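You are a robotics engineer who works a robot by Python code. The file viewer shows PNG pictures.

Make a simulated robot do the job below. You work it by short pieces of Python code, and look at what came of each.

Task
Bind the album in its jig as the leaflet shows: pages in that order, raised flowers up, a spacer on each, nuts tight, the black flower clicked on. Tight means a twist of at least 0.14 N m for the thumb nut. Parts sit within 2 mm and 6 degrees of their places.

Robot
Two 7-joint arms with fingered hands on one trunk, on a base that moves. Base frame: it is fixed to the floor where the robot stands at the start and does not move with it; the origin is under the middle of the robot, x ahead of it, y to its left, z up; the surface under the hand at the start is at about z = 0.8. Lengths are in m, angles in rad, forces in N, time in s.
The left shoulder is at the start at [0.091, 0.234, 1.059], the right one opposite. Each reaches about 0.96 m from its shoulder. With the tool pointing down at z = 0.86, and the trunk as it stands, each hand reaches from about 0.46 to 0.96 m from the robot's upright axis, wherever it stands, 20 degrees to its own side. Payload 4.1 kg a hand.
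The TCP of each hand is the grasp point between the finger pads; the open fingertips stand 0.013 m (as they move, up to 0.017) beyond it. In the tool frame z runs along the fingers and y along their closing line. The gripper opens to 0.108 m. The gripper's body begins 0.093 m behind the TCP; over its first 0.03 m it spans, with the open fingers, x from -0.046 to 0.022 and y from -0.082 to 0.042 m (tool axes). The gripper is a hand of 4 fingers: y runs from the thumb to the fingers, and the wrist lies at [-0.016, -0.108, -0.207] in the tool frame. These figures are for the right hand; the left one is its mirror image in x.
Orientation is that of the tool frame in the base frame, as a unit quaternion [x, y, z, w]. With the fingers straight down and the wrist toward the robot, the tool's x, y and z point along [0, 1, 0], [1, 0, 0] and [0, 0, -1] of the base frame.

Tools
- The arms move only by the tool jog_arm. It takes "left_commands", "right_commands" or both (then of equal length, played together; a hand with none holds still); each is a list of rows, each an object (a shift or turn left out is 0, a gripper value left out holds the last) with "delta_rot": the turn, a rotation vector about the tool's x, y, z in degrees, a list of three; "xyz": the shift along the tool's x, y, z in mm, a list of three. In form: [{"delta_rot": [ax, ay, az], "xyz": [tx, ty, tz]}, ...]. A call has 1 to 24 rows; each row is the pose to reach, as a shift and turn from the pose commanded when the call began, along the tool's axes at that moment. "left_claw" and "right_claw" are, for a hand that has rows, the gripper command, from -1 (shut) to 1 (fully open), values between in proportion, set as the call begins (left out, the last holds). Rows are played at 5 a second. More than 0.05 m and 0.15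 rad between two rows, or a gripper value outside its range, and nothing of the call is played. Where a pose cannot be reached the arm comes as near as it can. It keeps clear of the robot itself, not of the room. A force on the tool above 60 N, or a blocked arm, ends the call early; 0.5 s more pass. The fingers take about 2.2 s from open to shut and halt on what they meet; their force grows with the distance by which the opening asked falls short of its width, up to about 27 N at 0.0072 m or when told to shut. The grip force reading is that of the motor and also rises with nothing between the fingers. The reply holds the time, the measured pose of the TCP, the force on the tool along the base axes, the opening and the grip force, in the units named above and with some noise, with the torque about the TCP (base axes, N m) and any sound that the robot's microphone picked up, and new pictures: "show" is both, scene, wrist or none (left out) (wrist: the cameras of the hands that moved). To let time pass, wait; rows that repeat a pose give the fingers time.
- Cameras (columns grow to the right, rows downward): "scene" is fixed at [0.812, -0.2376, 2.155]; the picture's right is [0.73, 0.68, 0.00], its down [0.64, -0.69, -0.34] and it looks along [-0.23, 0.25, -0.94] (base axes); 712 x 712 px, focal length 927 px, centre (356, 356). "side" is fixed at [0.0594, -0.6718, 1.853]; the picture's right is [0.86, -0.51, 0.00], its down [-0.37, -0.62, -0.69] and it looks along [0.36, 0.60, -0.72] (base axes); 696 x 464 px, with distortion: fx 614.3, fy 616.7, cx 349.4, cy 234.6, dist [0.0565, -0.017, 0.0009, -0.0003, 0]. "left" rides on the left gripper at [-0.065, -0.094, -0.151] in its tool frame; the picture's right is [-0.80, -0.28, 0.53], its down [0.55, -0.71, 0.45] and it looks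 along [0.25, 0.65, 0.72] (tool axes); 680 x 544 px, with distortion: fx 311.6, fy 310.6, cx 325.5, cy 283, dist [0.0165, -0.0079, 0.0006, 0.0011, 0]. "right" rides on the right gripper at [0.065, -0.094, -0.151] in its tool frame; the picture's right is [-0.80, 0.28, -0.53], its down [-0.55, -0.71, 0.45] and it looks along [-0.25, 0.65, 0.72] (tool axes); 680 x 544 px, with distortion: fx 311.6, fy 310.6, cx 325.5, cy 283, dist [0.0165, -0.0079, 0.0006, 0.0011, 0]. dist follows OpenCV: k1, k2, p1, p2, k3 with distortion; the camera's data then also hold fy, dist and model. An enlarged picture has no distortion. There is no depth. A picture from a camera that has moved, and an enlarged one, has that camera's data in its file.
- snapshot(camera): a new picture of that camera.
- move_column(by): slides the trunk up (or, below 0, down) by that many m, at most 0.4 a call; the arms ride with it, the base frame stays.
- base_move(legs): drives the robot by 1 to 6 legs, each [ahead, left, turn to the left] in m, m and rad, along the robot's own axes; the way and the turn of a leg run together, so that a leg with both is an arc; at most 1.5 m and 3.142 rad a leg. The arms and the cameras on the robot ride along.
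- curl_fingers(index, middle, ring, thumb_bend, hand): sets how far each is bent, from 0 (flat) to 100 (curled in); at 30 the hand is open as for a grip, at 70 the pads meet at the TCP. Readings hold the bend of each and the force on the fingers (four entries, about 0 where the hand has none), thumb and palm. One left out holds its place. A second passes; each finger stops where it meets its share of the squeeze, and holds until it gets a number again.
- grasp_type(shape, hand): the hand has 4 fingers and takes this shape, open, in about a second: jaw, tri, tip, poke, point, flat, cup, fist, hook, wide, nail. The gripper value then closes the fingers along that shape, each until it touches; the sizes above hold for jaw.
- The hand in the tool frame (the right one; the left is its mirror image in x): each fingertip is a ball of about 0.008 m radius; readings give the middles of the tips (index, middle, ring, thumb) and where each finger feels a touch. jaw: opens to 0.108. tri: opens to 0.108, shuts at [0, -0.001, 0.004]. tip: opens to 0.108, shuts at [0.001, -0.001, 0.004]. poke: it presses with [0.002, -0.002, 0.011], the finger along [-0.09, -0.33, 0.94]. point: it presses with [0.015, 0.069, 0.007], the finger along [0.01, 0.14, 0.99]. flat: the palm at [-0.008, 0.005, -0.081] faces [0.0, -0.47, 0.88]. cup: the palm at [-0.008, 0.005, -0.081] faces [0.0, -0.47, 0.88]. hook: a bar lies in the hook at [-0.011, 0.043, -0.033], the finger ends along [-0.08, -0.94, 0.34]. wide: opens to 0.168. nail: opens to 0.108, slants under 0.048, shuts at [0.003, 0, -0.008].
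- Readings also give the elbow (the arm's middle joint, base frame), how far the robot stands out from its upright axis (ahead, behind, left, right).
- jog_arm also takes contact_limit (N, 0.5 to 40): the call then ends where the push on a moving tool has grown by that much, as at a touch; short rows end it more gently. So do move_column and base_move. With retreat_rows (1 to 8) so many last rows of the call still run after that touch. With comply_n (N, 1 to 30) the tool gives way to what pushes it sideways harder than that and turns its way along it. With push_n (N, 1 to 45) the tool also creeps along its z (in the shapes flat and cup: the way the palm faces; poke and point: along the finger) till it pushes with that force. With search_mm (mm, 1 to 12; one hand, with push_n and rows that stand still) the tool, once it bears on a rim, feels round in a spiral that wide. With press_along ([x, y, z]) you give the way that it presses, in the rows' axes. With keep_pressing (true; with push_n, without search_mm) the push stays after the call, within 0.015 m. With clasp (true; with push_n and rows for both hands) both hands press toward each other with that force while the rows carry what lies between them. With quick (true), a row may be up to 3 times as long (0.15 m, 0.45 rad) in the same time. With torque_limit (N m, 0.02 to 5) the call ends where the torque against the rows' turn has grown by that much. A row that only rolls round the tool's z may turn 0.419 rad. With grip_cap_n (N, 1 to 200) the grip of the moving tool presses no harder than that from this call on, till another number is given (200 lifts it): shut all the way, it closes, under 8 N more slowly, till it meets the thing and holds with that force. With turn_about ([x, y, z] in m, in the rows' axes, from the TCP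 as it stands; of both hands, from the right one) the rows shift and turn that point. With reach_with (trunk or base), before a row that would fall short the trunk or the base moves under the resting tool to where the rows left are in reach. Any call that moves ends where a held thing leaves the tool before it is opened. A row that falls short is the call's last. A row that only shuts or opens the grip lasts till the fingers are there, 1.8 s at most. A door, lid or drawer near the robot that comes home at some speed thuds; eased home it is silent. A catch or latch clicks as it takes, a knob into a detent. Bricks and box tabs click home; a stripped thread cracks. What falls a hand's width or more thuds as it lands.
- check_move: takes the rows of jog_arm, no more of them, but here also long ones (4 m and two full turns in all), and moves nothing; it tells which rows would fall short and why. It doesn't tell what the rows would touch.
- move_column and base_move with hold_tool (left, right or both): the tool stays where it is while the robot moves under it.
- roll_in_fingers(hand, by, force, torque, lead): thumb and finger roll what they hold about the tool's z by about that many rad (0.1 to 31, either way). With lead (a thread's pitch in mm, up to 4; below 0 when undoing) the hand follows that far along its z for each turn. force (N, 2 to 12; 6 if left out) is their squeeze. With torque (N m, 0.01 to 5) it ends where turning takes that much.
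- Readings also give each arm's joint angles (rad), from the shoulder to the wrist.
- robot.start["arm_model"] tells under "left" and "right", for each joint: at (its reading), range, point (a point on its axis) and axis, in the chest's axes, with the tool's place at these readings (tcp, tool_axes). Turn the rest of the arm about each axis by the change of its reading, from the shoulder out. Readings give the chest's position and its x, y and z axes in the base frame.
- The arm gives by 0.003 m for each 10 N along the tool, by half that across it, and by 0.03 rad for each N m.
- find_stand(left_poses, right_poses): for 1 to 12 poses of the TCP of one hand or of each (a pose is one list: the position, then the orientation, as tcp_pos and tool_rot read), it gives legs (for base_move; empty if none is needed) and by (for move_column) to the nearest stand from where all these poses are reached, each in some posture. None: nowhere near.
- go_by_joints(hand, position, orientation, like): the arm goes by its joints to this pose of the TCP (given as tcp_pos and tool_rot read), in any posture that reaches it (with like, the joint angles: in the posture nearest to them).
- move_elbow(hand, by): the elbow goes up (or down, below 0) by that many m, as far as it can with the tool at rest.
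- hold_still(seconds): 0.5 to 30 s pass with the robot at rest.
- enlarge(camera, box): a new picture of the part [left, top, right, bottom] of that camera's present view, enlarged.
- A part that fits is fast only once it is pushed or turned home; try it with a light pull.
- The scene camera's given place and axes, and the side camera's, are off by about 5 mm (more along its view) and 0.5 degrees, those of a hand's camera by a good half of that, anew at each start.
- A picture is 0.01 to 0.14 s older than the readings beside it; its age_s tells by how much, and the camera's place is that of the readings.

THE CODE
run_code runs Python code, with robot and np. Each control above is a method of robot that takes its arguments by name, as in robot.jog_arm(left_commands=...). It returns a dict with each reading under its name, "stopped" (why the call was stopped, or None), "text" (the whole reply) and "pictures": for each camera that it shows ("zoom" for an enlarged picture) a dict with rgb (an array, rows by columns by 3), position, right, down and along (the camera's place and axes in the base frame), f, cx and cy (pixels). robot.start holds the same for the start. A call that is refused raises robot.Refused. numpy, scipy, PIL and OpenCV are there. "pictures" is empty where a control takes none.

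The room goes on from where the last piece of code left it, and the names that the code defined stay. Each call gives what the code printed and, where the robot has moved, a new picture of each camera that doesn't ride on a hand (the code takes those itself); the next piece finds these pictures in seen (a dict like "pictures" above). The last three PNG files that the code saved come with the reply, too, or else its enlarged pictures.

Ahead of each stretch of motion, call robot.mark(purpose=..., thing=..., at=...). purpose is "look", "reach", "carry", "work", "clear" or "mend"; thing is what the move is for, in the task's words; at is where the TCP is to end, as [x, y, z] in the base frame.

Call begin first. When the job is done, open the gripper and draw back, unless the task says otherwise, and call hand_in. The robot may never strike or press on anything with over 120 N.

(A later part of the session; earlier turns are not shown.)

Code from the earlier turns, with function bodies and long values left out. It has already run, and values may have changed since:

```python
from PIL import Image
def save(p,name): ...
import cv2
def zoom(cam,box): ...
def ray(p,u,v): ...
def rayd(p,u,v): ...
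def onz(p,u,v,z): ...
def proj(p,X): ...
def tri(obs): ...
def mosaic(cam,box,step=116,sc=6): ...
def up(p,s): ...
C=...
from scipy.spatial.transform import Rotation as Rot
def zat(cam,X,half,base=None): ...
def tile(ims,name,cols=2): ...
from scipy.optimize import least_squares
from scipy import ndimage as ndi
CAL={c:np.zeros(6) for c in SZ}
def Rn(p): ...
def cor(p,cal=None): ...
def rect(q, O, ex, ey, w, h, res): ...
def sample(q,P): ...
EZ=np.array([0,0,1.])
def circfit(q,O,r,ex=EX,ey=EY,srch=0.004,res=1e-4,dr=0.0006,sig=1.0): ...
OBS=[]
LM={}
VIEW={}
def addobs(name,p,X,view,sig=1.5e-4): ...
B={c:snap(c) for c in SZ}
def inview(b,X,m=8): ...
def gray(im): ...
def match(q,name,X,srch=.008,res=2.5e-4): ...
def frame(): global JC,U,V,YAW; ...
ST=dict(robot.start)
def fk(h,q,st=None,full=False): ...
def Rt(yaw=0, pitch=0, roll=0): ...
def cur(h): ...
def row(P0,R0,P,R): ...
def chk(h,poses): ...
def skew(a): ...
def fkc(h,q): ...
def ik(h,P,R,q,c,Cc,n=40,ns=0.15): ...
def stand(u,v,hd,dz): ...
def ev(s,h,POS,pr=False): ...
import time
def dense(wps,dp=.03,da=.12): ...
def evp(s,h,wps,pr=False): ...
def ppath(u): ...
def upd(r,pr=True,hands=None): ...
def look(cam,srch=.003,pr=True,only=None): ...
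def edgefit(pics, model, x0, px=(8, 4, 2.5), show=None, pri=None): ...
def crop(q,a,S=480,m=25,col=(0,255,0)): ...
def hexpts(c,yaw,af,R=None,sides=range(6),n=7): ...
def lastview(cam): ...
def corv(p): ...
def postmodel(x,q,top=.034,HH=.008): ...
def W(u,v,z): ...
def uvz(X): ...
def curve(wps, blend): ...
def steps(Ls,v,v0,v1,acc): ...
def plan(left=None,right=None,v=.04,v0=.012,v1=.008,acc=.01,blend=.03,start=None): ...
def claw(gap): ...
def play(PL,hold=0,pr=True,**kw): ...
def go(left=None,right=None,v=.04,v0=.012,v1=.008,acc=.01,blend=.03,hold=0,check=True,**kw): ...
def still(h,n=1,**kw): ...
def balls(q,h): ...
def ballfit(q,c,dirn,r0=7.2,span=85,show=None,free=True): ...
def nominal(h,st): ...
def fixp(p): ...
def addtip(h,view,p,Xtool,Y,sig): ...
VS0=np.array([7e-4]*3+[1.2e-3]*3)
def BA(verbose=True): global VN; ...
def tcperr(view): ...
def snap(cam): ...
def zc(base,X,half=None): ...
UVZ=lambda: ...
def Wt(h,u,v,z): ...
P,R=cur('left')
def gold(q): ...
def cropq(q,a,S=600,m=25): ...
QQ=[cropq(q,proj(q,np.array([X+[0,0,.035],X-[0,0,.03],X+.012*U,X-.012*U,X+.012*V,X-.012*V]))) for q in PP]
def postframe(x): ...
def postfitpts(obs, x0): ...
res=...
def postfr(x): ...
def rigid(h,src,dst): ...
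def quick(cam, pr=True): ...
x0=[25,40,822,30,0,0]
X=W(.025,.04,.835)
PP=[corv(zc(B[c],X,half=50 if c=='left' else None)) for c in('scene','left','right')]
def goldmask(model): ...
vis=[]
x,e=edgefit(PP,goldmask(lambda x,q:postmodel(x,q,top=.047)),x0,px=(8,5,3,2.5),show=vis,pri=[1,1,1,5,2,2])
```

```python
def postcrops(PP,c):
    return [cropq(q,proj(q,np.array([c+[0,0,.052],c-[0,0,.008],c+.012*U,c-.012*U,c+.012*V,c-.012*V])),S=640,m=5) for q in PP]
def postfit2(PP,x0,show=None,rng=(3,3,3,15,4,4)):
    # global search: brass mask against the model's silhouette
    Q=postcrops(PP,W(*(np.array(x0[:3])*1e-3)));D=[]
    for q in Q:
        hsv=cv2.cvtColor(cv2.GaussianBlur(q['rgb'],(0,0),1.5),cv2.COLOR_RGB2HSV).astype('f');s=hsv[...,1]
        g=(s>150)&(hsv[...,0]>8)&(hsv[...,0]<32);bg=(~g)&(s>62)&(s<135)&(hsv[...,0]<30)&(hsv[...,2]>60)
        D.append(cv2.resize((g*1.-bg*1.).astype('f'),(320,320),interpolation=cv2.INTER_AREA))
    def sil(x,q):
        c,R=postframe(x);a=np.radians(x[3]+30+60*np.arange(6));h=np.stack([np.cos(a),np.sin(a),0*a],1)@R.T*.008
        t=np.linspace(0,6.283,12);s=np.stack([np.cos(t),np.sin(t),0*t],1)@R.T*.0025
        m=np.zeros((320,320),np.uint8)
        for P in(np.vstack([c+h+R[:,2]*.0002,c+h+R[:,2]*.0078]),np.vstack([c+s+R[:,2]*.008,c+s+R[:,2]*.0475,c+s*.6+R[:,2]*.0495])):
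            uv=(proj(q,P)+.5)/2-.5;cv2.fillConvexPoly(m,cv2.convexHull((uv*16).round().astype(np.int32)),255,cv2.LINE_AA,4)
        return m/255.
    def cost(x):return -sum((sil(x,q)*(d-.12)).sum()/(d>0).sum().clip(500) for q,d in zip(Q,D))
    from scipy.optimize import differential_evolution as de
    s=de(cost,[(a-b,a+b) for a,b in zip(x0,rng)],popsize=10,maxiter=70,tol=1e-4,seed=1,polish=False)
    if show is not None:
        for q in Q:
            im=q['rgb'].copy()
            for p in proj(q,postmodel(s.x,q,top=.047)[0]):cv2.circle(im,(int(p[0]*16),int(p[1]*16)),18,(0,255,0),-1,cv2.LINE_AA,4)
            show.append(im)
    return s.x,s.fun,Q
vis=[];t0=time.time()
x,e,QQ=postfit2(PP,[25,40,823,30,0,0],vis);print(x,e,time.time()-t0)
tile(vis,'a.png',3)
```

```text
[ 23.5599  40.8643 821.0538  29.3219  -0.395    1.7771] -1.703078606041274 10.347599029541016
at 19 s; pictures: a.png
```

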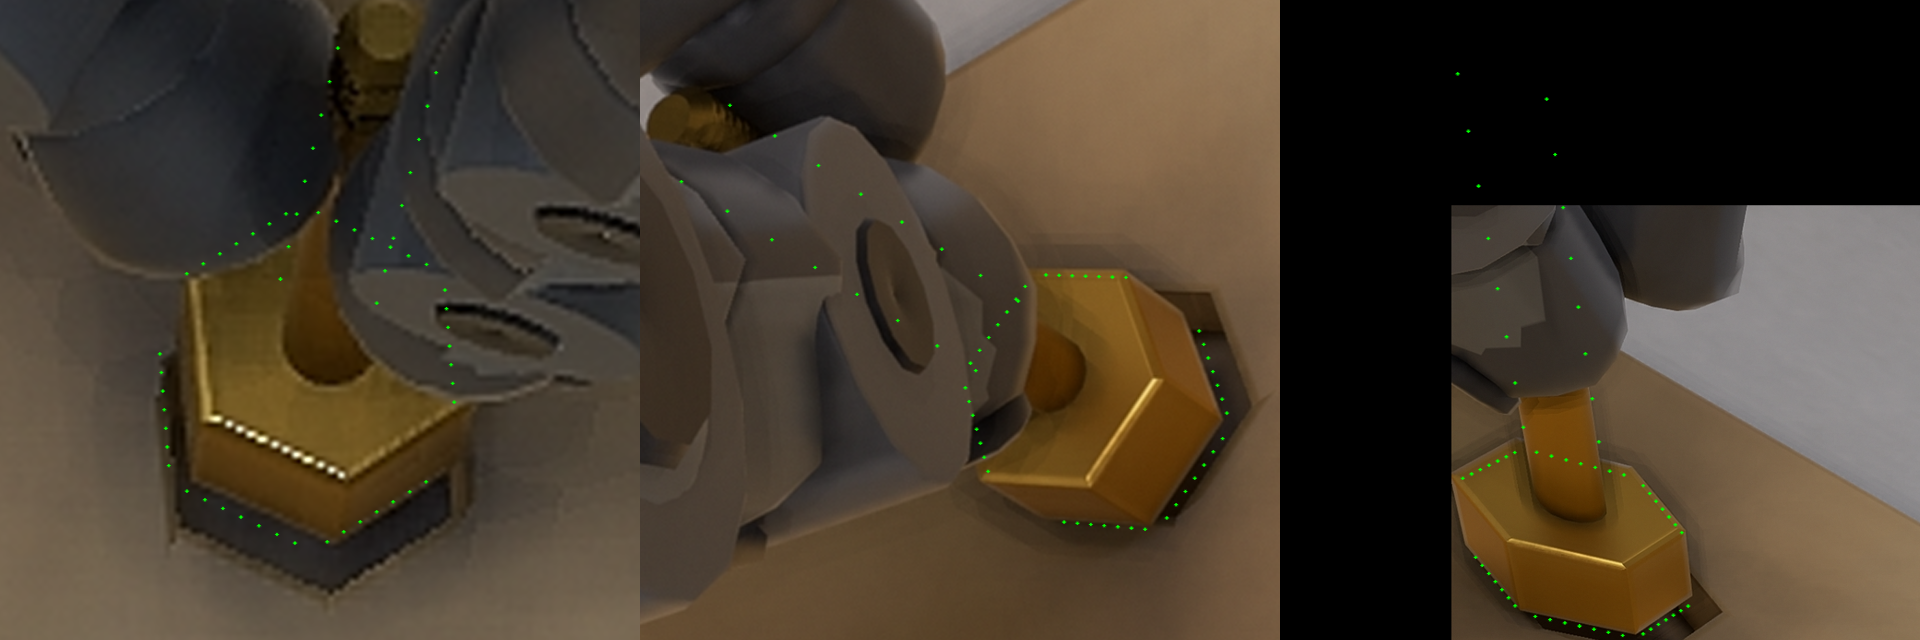

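```python
def anchor(q,pts,v0):
    a=np.radians(60*np.arange(6));P=W(.025,v0,.82)+(np.cos(a)[:,None]*U+np.sin(a)[:,None]*V)*.0148/2/np.cos(np.pi/6);uv=proj(q,P)
    d=np.mean([p-uv[np.linalg.norm(uv-p,axis=1).argmin()] for p in np.array(pts,float)],0)
    print('anchor shift mm',d*np.linalg.norm(P[0]-q['position'])/q['f']*1e3)
    o=dict(q);o['cx']+=d[0];o['cy']+=d[1];return o
A0=anchor(QQ[0],[(331,595)],.04);A1=anchor(QQ[1],[(572,293),(612,405)],.04);A2=anchor(QQ[2],[(442,612)],.04)
x,res=postfitpts([(A0,386,29,'tip'),(A0,205,419,'top'),(A0,349,481,'top'),(A0,466,405,'top'),(A0,191,473,'bot'),(A0,335,541,'bot'),
 (A1,30,119,'tip'),(A1,520,379,'top'),(A1,448,486,'top'),(A1,488,271,'top'),(A1,582,417,'bot'),(A1,513,526,'bot'),
 (A2,228,540,'top'),(A2,343,566,'top'),(A2,404,528,'top'),(A2,355,634,'bot'),(A2,240,604,'bot'),(A2,411,595,'bot')],[24,41,823,30,0,0])
print(x,res)
```

```text
anchor shift mm [ 0.0077 -0.004 ]
anchor shift mm [-0.0274 -0.0176]
anchor shift mm [-0.0377  0.1918]
[ 24.1266  41.4347 821.4722  30.5899   0.0946   1.0804] [ 0.34  0.29 -0.27  0.24 -0.38  0.33  0.11  0.06 -0.2   0.29 -0.26  0.1   0.14  0.36 -0.01 -0.04 -0.02 -0.1  -0.39  0.07 -0.23  0.07 -0.37 -0.2
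 -0.12 -0.02  0.19  0.03 -0.23  0.2  -0.08 -0.47  0.01  0.42  0.03 -0.32]
at 19 s; pictures: none, as the robot has not moved
```

```python
robot.mark(purpose='carry',thing='left post into its pocket',at=W(.025,.04,.853).tolist())
src=postfr(x)
PL={'left':[rigid('left',src,postfr([25,40,z,30,0,0])) for z in(821.5,821.5,820.5,819,817,815,813.5,812.7)]}
r=play(PL,contact_limit=2.5)
print(ST['left_fingertips'])
B['left']=snap('left')
PP=[cor(zc(B[c],W(.025,.04,.83),half=50 if c=='left' else None)) for c in('scene','left')]
QQ=postcrops(PP,W(.025,.04,.813));tile([q['rgb'] for q in QQ],'a.png',2)
```

```text
t 21.4 stopped: None {'left_touch': [[0.0013, -0.0004, 0.0036], None, None, [0.0004, -0.0035, 0.0046]], 'right_touch': [[0.0, 0.0044, 0.0041], None, None, [-0.0004, -0.0008, 0.004]], "left joints allow a turn about the tool's z of": [1.396, -0.349]}
  left [0.0267 0.0381 0.8535] ypr [1.63 6.16 1.08] F [-0.2 -0.3 -0.1] M [-0.   -0.04 -0.01] gap 0.0001 grip 3.2 ff [3.0, 0.0, 0.1, 0.0, 2.9, 0.0] q [ 0.73  0.71 -1.14  1.93  0.19 -1.46  1.48]
[[-0.0017, 0.005, 0.0057], [0.0092, -0.0044, -0.0577], [0.0272, -0.0062, -0.0674], [-0.0017, -0.011, 0.0033]]
at 21 s; pictures: scene, side, a.png
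```

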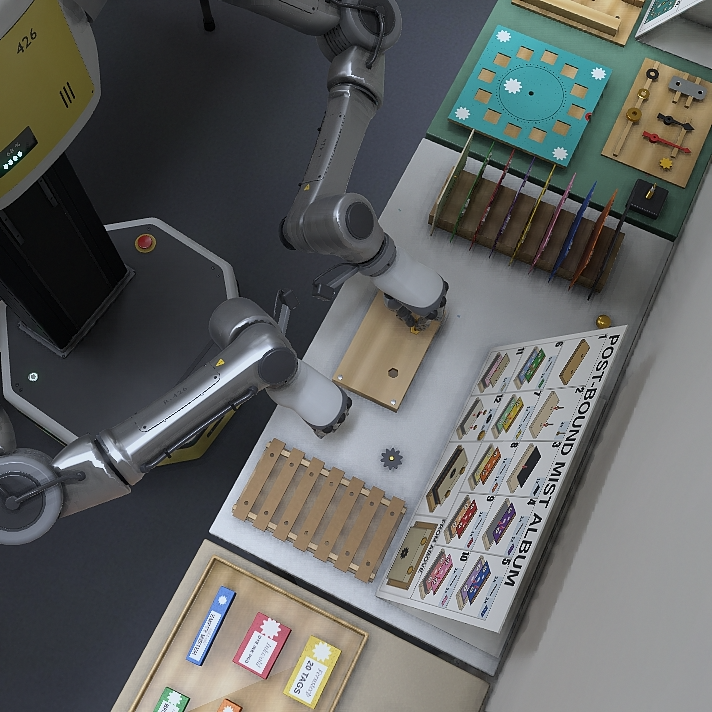

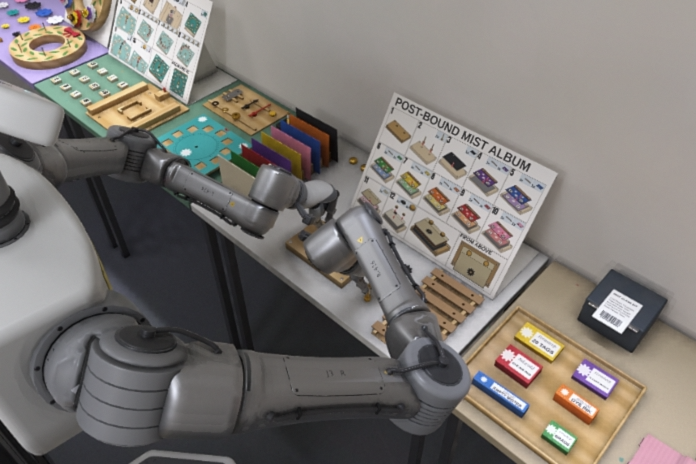

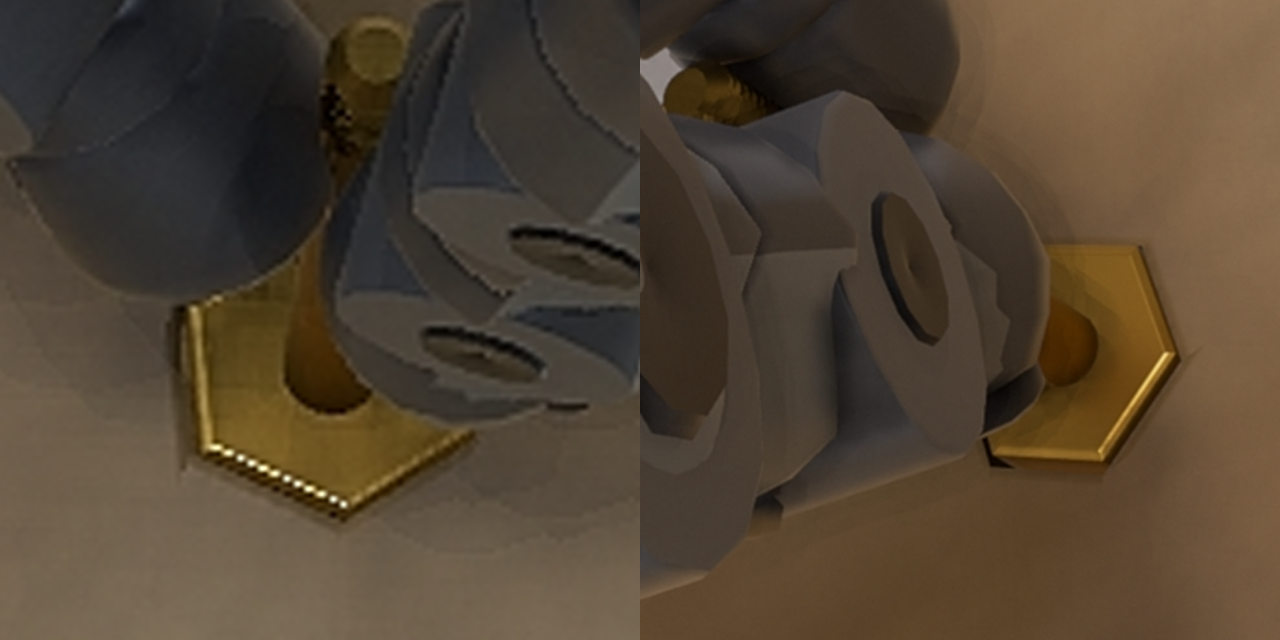

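```python
MR2=mosaic('scene',[420,115,650,320]);MR2['cam']='scene'
im=rect(cor(MR2),W(.115,.28,.910),-V,-U,.17,.32,.0002)
im=(np.clip(im/255.*1.6,0,1)**.8*255).astype('uint8')
for u in np.arange(-.04,.271,.01):
    y=int(im.shape[0]//2-(u-.115)/.0002);cv2.line(im,(0,y),(14,y),(255,255,0),1);cv2.putText(im,f'{u*1e3:.0f}',(16,y+4),0,.4,(255,255,0),1)
for v in np.arange(.2,.361,.01):
    xx=int(im.shape[1]//2-(v-.28)/.0002);cv2.line(im,(xx,0),(xx,14),(255,255,0),1);cv2.putText(im,f'{v*1e3:.0f}',(xx-12,26),0,.4,(255,255,0),1)
Image.fromarray(im).save('a.png')
ZB=up(zc(B['side'],W(.24,.27,.88),32),2);save(ZB,'b.png')
for k in C:
    if k[-2:] in('TL','TR','BR'):
        X,res=tri([(cor(p),u,v) for p,u,v in C[k]]);print(k,uvz(X))
```

```text
beigeTL [-0.0244  0.35    0.9152]
greenTL [0.0121 0.3478 0.91  ]
redTL [0.0461 0.3488 0.9094]
purpTL [0.0801 0.3497 0.9094]
yelTL [0.114  0.3509 0.9097]
pinkTR [0.1523 0.2116 0.9094]
blueTR [0.1859 0.2122 0.9098]
orTR [0.2194 0.2127 0.9105]
redTR [0.0501 0.2089 0.9083]
yelBR [0.1127 0.2111 0.8058]
pinkBR [0.1466 0.212  0.8058]
blueBR [0.1809 0.2131 0.8056]
orBR [0.215  0.2138 0.8057]
blkBR [0.2488 0.2114 0.8065]
at 21 s; pictures: a.png, b.png
```

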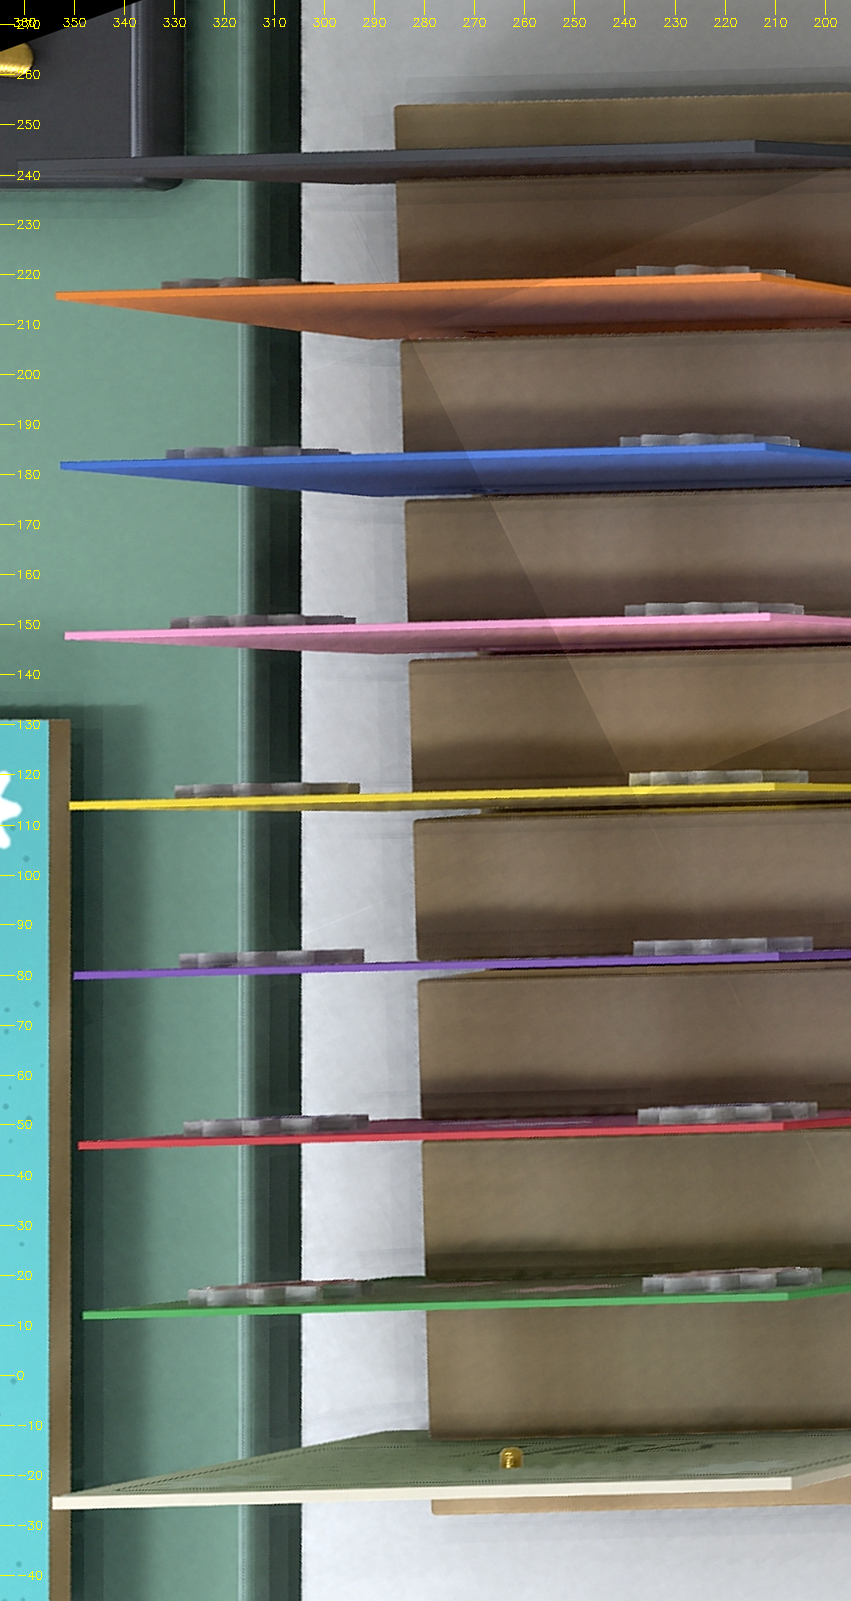

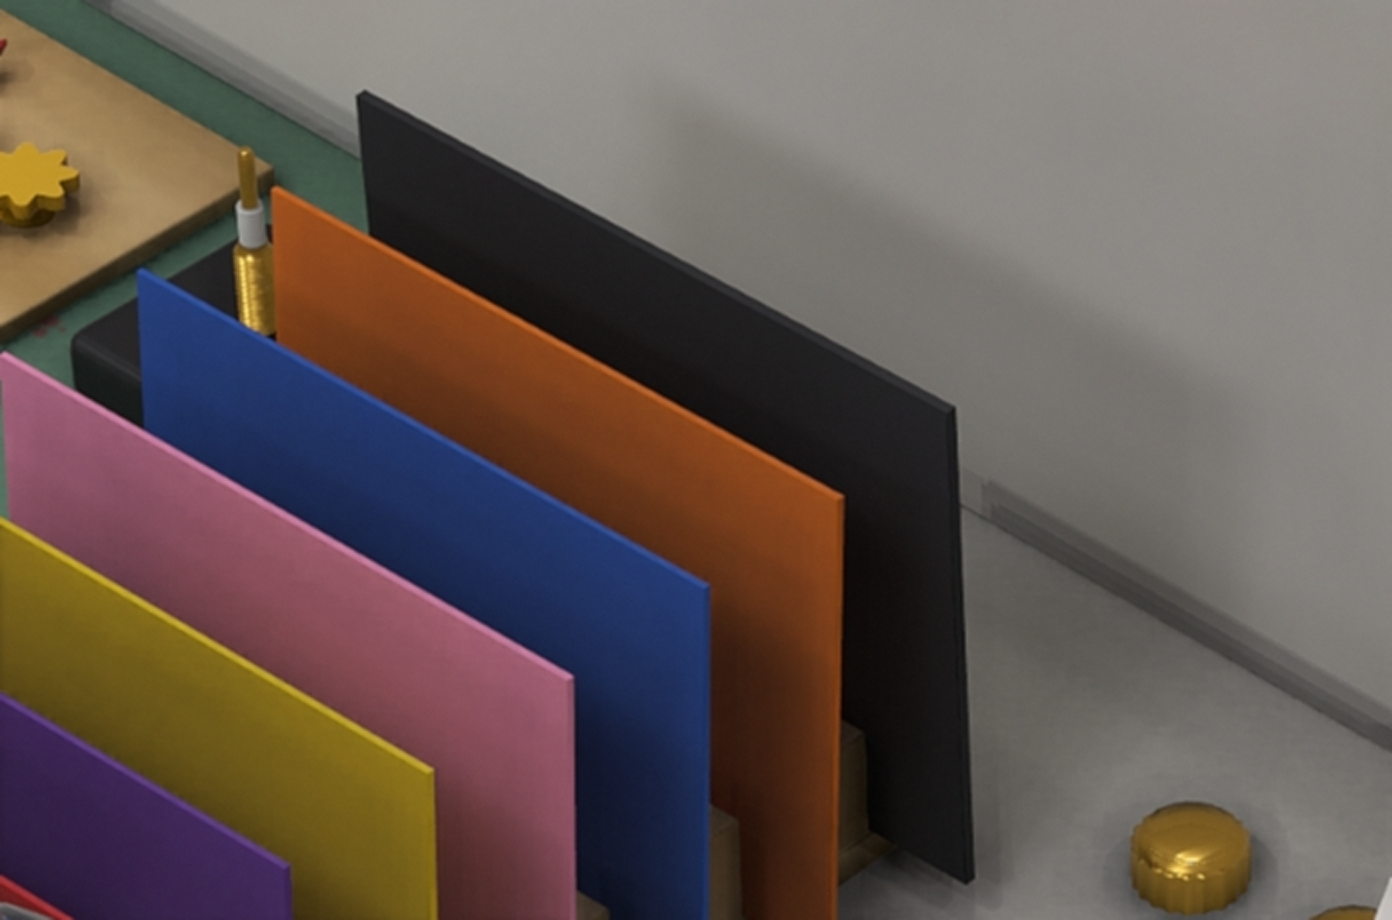

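```python
RACK=dict(green=(.0139,.278,.9095),red=(.0479,.2788,.9095),purple=(.0819,.2797,.9095),yellow=(.1159,.2806,.9095),pink=(.1498,.2815,.9095),blue=(.1838,.2824,.9095),orange=(.2177,.2833,.9095),black=(.2434,.2843,.9153),beige=(-.0226,.2771,.9153))
robot.mark(purpose='clear',thing='left post',at=W(.03,.05,.90).tolist())
still('left',1,left_claw=claw(.022))
P,R=cur('left')
go(left=[(P+[0,0,.025],R),(W(.06,.09,.925),Rt(1.6))],blend=.015,v0=.008)
upd(robot.grasp_type(shape='tri',hand='left'),False);print(ST['left_fingertips'])
robot.mark(purpose='carry',thing='right post',at=W(.025,-.04,.867).tolist())
P,R=cur('right')
go(left=[(W(.10,.20,.975),Rt(1.6)),(W(.21,.28,.965),Rt(1.6)),(W(.247,.2843,.935),Rt(1.6))],right=[(P+[0,0,.04],R),(W(.0,-.08,.885),Rt(15,2)),(W(.0255,-.04,.866),Rt(22.5,3))],left_claw=claw(.012),blend=.03,v0=.008,v1=.006)
print(ST['left_fingertips'],ST['right_fingertips'])
quick('right');B['left']=snap('left')
X=W(.025,-.04,.838)
PP=[corv(zc(B[c],X,half=50 if c=='right' else None)) for c in('scene','side','right')]
QQ=postcrops(PP,W(.025,-.04,.824));tile([q['rgb'] for q in QQ],'a.png',3)
X=cur('left')[0]
tile([zc(B['side'],X,40)['rgb'],zc(B['scene'],X,60)['rgb'],B['left']['rgb']],'b.png',3)
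```

```text
t 23.3 stopped: None {'left_mean force': [0.21, 0.1, -0.08], 'right_mean force': [0.05, 0.02, 0.39], 'right_touch': [[0.0002, 0.004, 0.0042], None, None, [0.0003, -0.0009, 0.0041]], "left joints allow a turn about the tool's z of": [1.396, -0.349]}
  left [0.0266 0.0383 0.8534] ypr [1.63 6.16 1.08] F [-0.6 -0.  -1. ] M [-0.02 -0.02 -0.02] gap 0.0216 grip 0.1 ff [0.0, 0.0, 0.0, 0.0, 0.0, 0.0] q [ 0.73  0.71 -1.14  1.93  0.19 -1.46  1.48]
t 25.0 stopped: None {'right_touch': [[-0.0001, 0.0039, 0.004], None, None, [0.0001, -0.0002, 0.0028]], "left joints allow a turn about the tool's z of": [4.014, -1.745]}
  left [0.0611 0.0895 0.9251] ypr [ 1.73  0.16 -0.03] F [ 0.2 -0.6 -0.1] M [-0.01  0.    0.02] gap 0.0216 grip 0.0 ff [0.1, 0.0, 0.0, 0.0, 0.0, 0.0] q [ 0.81  0.85 -0.98  1.97  0.51 -1.47  1.34]
[[-0.0083, 0.0574, 0.0051], [0.0098, 0.0564, 0.0038], [0.0275, -0.0072, -0.0592], [0.0072, -0.0598, 0.002]]
t 29.4 stopped: None {'right_touch': [[-0.0016, 0.0046, 0.0039], None, None, [-0.0005, -0.0014, 0.0036]], "left joints allow a turn about the tool's z of": [0.873, -1.222], "right joints allow a turn about the tool's z of": [2.269, -0.349]}
  left [0.2457 0.2826 0.9346] ypr [ 1.57 -0.16  0.03] F [-0.1  0.7 -0.9] M [-0.02 -0.03 -0.02] gap 0.0126 grip 0.0 ff [0.1, 0.0, 0.0, 0.0, 0.1, 0.0] q [ 0.96  0.89 -0.89  1.2   0.87 -1.    0.7 ]
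  right [ 0.0244 -0.0401  0.8658] ypr [22.31  2.98  0.42] F [-0.5 -0.2 -0.7] M [ 0.   -0.02 -0.01] gap 0.0022 grip 2.9 ff [2.4, 0.0, 0.0, 0.0, 2.4, 0.0] q [ 1.12  0.46 -1.15  1.45 -2.4   0.99 -2.38]
[[-0.0094, 0.0138, 0.004], [0.0094, 0.0145, 0.0039], [0.0275, -0.0072, -0.0592], [0.0009, -0.0147, 0.0035]] [[0.001, 0.0088, 0.0044], [-0.0085, -0.0034, -0.0591], [-0.0271, -0.0059, -0.0661], [0.0005, -0.0079, 0.0027]]
right8 ['s1', 's2', 's3', 's4', 'sp5a', 'sp6a']
  true-read [0.43 0.59 1.06]
at 29 s; pictures: scene, side, a.png
```

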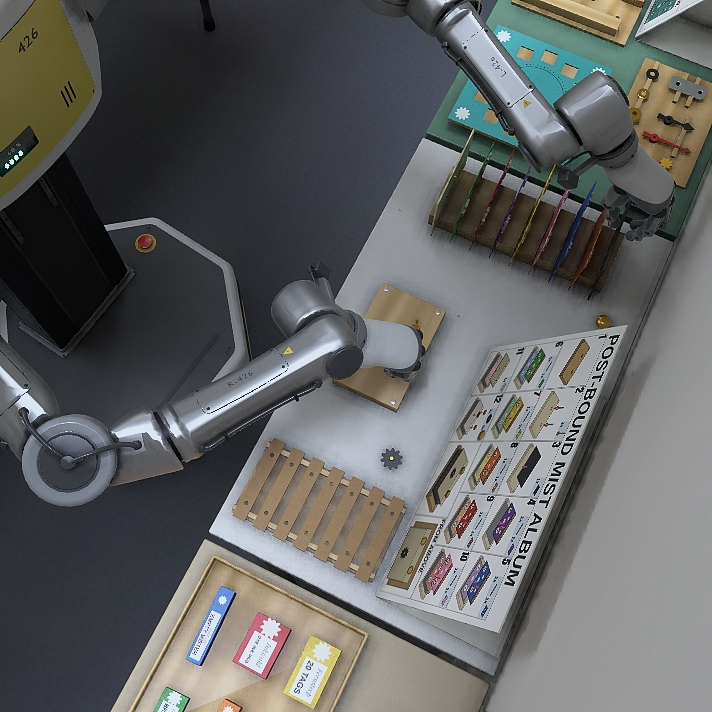

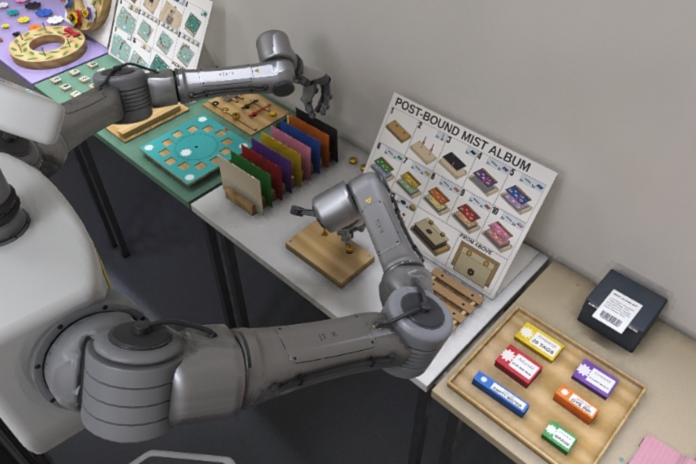

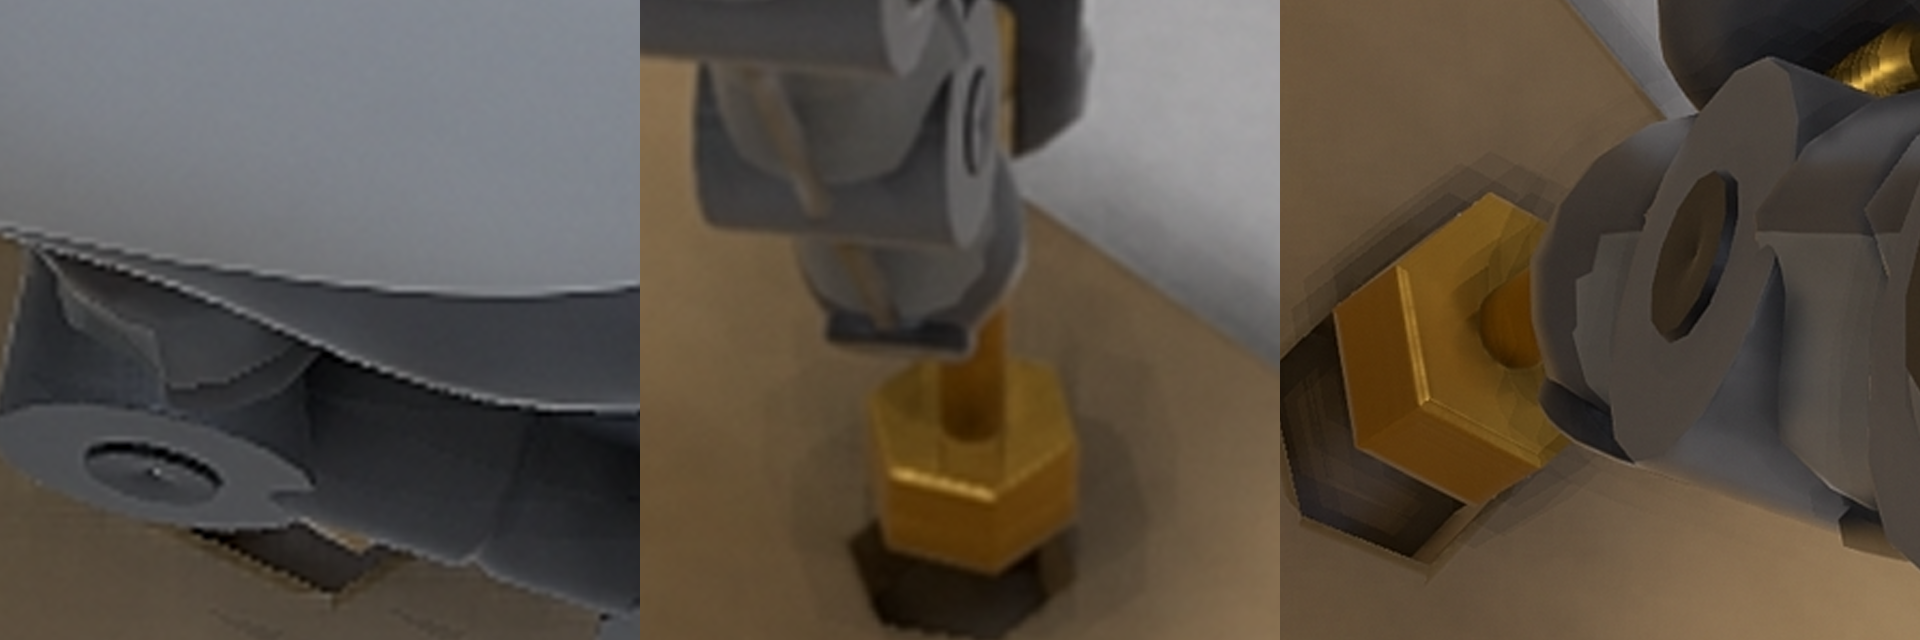

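```python
A1=anchor(QQ[1],[(210,544),(436,578)],-.04);A2=anchor(QQ[2],[(24,517),(131,556)],-.04)
x,res=postfitpts([(A1,248,472,'top'),(A1,356,494,'top'),(A1,437,446,'top'),(A1,230,400,'top'),(A1,398,364,'top'),(A1,246,549,'bot'),(A1,354,575,'bot'),(A1,435,521,'bot'),
(A2,120,268,'top'),(A2,143,401,'top'),(A2,261,463,'top'),(A2,211,194,'top'),(A2,54,309,'bot'),(A2,77,447,'bot'),(A2,197,506,'bot')],[25,-40,826,30,0,0])
print(x,res)
vis=[]
for q in PP[1:]:vis.append(crop(q,proj(q,postmodel(x,q,top=.049)[0]),S=600))
vis.append(cv2.resize(zc(B['side'],cur('left')[0],30)['rgb'],None,fx=.86,fy=.86))
tile(vis,'a.png',3)
```

```text
anchor shift mm [ 0.248  -0.0849]
anchor shift mm [-0.4126 -0.3052]
[ 25.9127 -39.8111 826.5131  25.8438   0.5787   1.554 ] [ 0.3  -0.13  0.05  0.11 -0.01 -0.21 -0.13 -0.53  1.03  0.14  0.19 -0.42  0.01 -0.45 -0.   -0.38 -0.35  0.04 -0.18  0.33 -0.15  0.24 -0.4   0.18
 -0.23  0.2  -0.15  0.14 -0.28  0.16]
at 29 s; pictures: a.png
```

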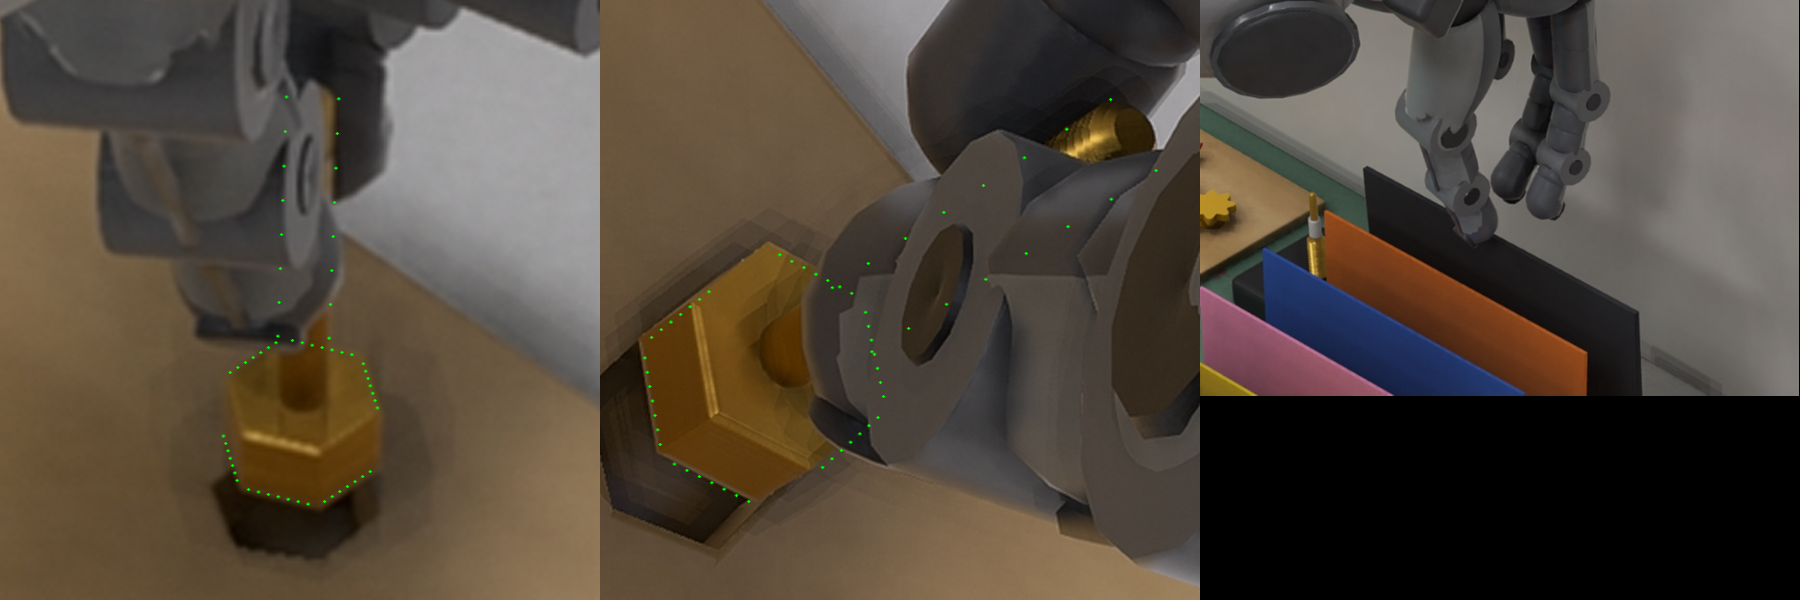

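```python
x[4:]*=.7
r=go(right=[rigid('right',postfr(x),postfr([25,-40,821.5,30,0,0]))],v=.012,v1=.005)
print(ST['right_fingertips'])
quick('right')
PP=[corv(zc(B[c],X,half=50 if c=='right' else None)) for c in('side','right')]
QQ=postcrops(PP,W(.025,-.04,.818));vis=[]
for q in QQ:
    im=q['rgb'].copy()
    for p in proj(q,postmodel(np.array([25,-40,821.5,30,0,0]),q,top=.047)[0]):cv2.circle(im,(int(p[0]*16),int(p[1]*16)),14,(0,255,0),-1,cv2.LINE_AA,4)
    vis.append(im)
tile(vis,'a.png',2)
```

```text
t 30.3 stopped: None {'right_touch': [[-0.0016, 0.0041, 0.0044], None, None, [-0.0005, -0.0011, 0.004]], "right joints allow a turn about the tool's z of": [2.443, -0.349]}
  right [ 0.0233 -0.0383  0.8608] ypr [26.85  3.97 -0.52] F [-0.2  0.6  0.4] M [-0.03  0.02  0.  ] gap 0.0019 grip 3.2 ff [2.5, 0.0, 0.0, 0.0, 2.4, 0.1] q [ 1.12  0.47 -1.17  1.44 -2.38  0.94 -2.46]
[[0.001, 0.0088, 0.0044], [-0.0085, -0.0034, -0.0591], [-0.0271, -0.0059, -0.0661], [0.0005, -0.0079, 0.0027]]
right9 ['s1', 's2', 's3', 's4', 'sp6a']
  true-read [ 0.35 -1.32  1.21]
at 30 s; pictures: scene, side, a.png
```

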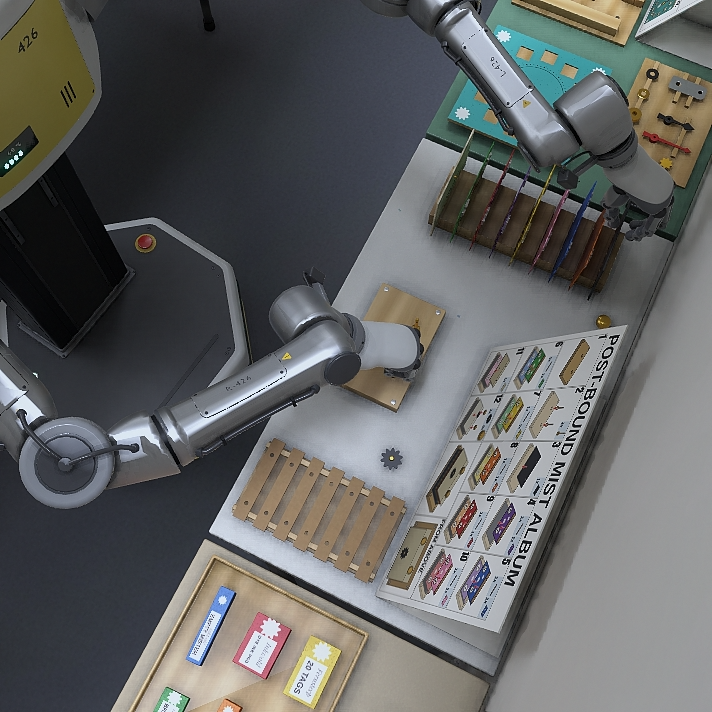

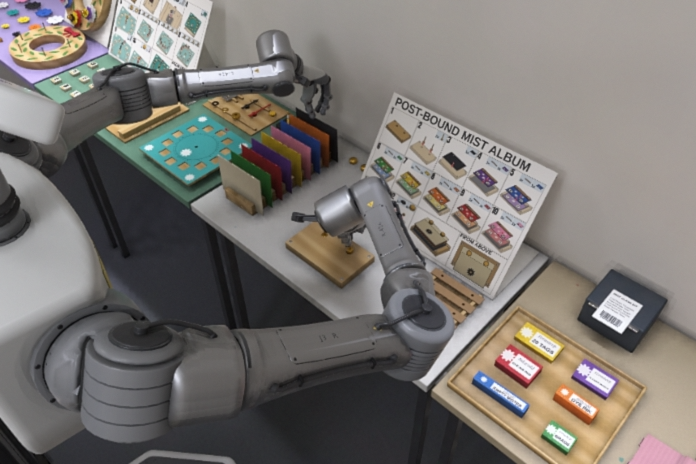

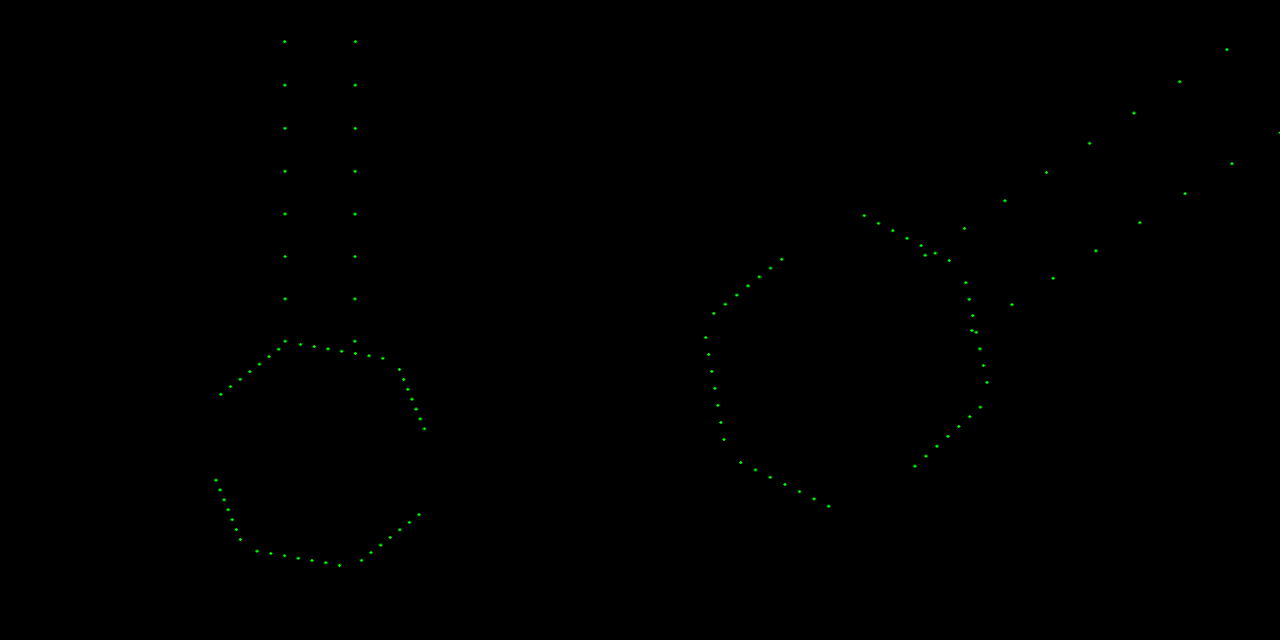

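```python
X=W(.025,-.04,.835)
PP=[corv(zc(B[c],X,half=50 if c=='right' else None)) for c in('side','right')]
QQ=postcrops(PP,W(.025,-.04,.818));vis=[]
for q in QQ:
    im=q['rgb'].copy()
    for p in proj(q,postmodel(np.array([25,-40,821.5,30,0,0]),q,top=.047)[0]):cv2.circle(im,(int(p[0]*16),int(p[1]*16)),14,(0,255,0),-1,cv2.LINE_AA,4)
    vis.append(im)
tile(vis,'a.png',2)
```

```text
at 30 s; pictures: a.png
```

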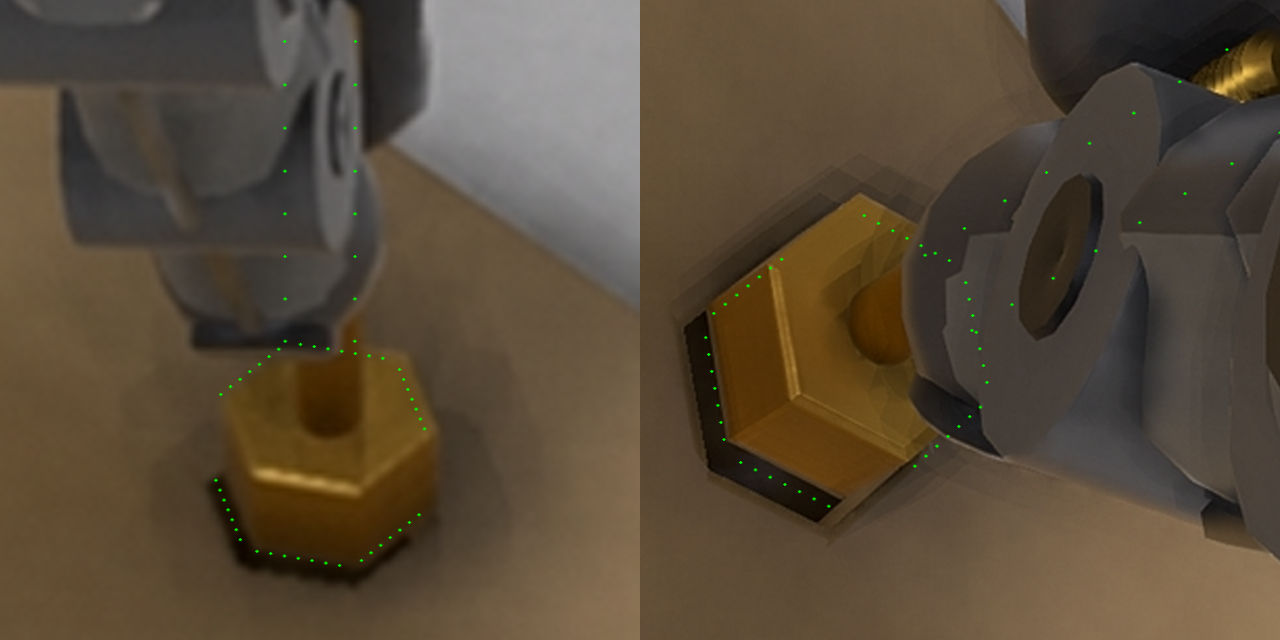

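```python
A1=QQ[0];A2=anchor(QQ[1],[(44,324),(69,473),(182,522)],-.04)
x,res=postfitpts([(A1,254,471,'top'),(A1,361,493,'top'),(A1,438,428,'top'),(A1,403,353,'top'),(A1,224,402,'top'),(A1,254,546,'bot'),(A1,359,567,'bot'),(A1,436,503,'bot'),
(A2,133,264,'top'),(A2,156,399,'top'),(A2,221,194,'top'),(A2,66,306,'bot'),(A2,89,441,'bot'),(A2,206,499,'bot')],[25,-40,821.5,30,0,0])
print(x,res)
assert abs(x[0]-25)<1.5 and abs(x[1]+40)<1.5
x[4:]=0
robot.mark(purpose='carry',thing='right post into its pocket',at=W(.025,-.04,.853).tolist())
src=postfr(x)
PL={'right':[rigid('right',src,postfr([25,-40,z,30,0,0])) for z in(821.3,820.5,819,817,815,813.5,812.7)]}
r=play(PL,contact_limit=2.5)
B['right']=snap('right')
PP=[cor(zc(B[c],X,half=50 if c=='right' else None)) for c in('side','right')]
QQ=postcrops(PP,W(.025,-.04,.813));tile([q['rgb'] for q in QQ],'a.png',2)
```

```text
anchor shift mm [-0.0302 -0.1723]
[ 26.325  -39.7046 820.7762  30.0009   0.4955  -0.2115] [ 0.05  0.15  0.04 -0.1  -0.14  0.33  0.06  0.17 -0.07 -0.47 -0.03 -0.11  0.17 -0.27  0.04  0.03 -0.19  0.15 -0.09  0.04 -0.21  0.16  0.16  0.08
  0.17 -0.08 -0.03 -0.14]
t 32.1 stopped: None {'right_touch': [[-0.0008, 0.0044, 0.0044], None, None, [0.0, -0.0009, 0.0043]], "right joints allow a turn about the tool's z of": [2.443, -0.349]}
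  right [ 0.0235 -0.039   0.8528] ypr [26.85  3.93 -0.42] F [0.9 0.7 1.1] M [-0.01  0.    0.03] gap 0.0022 grip 2.8 ff [2.3, 0.0, 0.0, 0.0, 2.4, 0.0] q [ 1.11  0.47 -1.18  1.44 -2.39  0.92 -2.45]
at 32 s; pictures: scene, side, a.png
```

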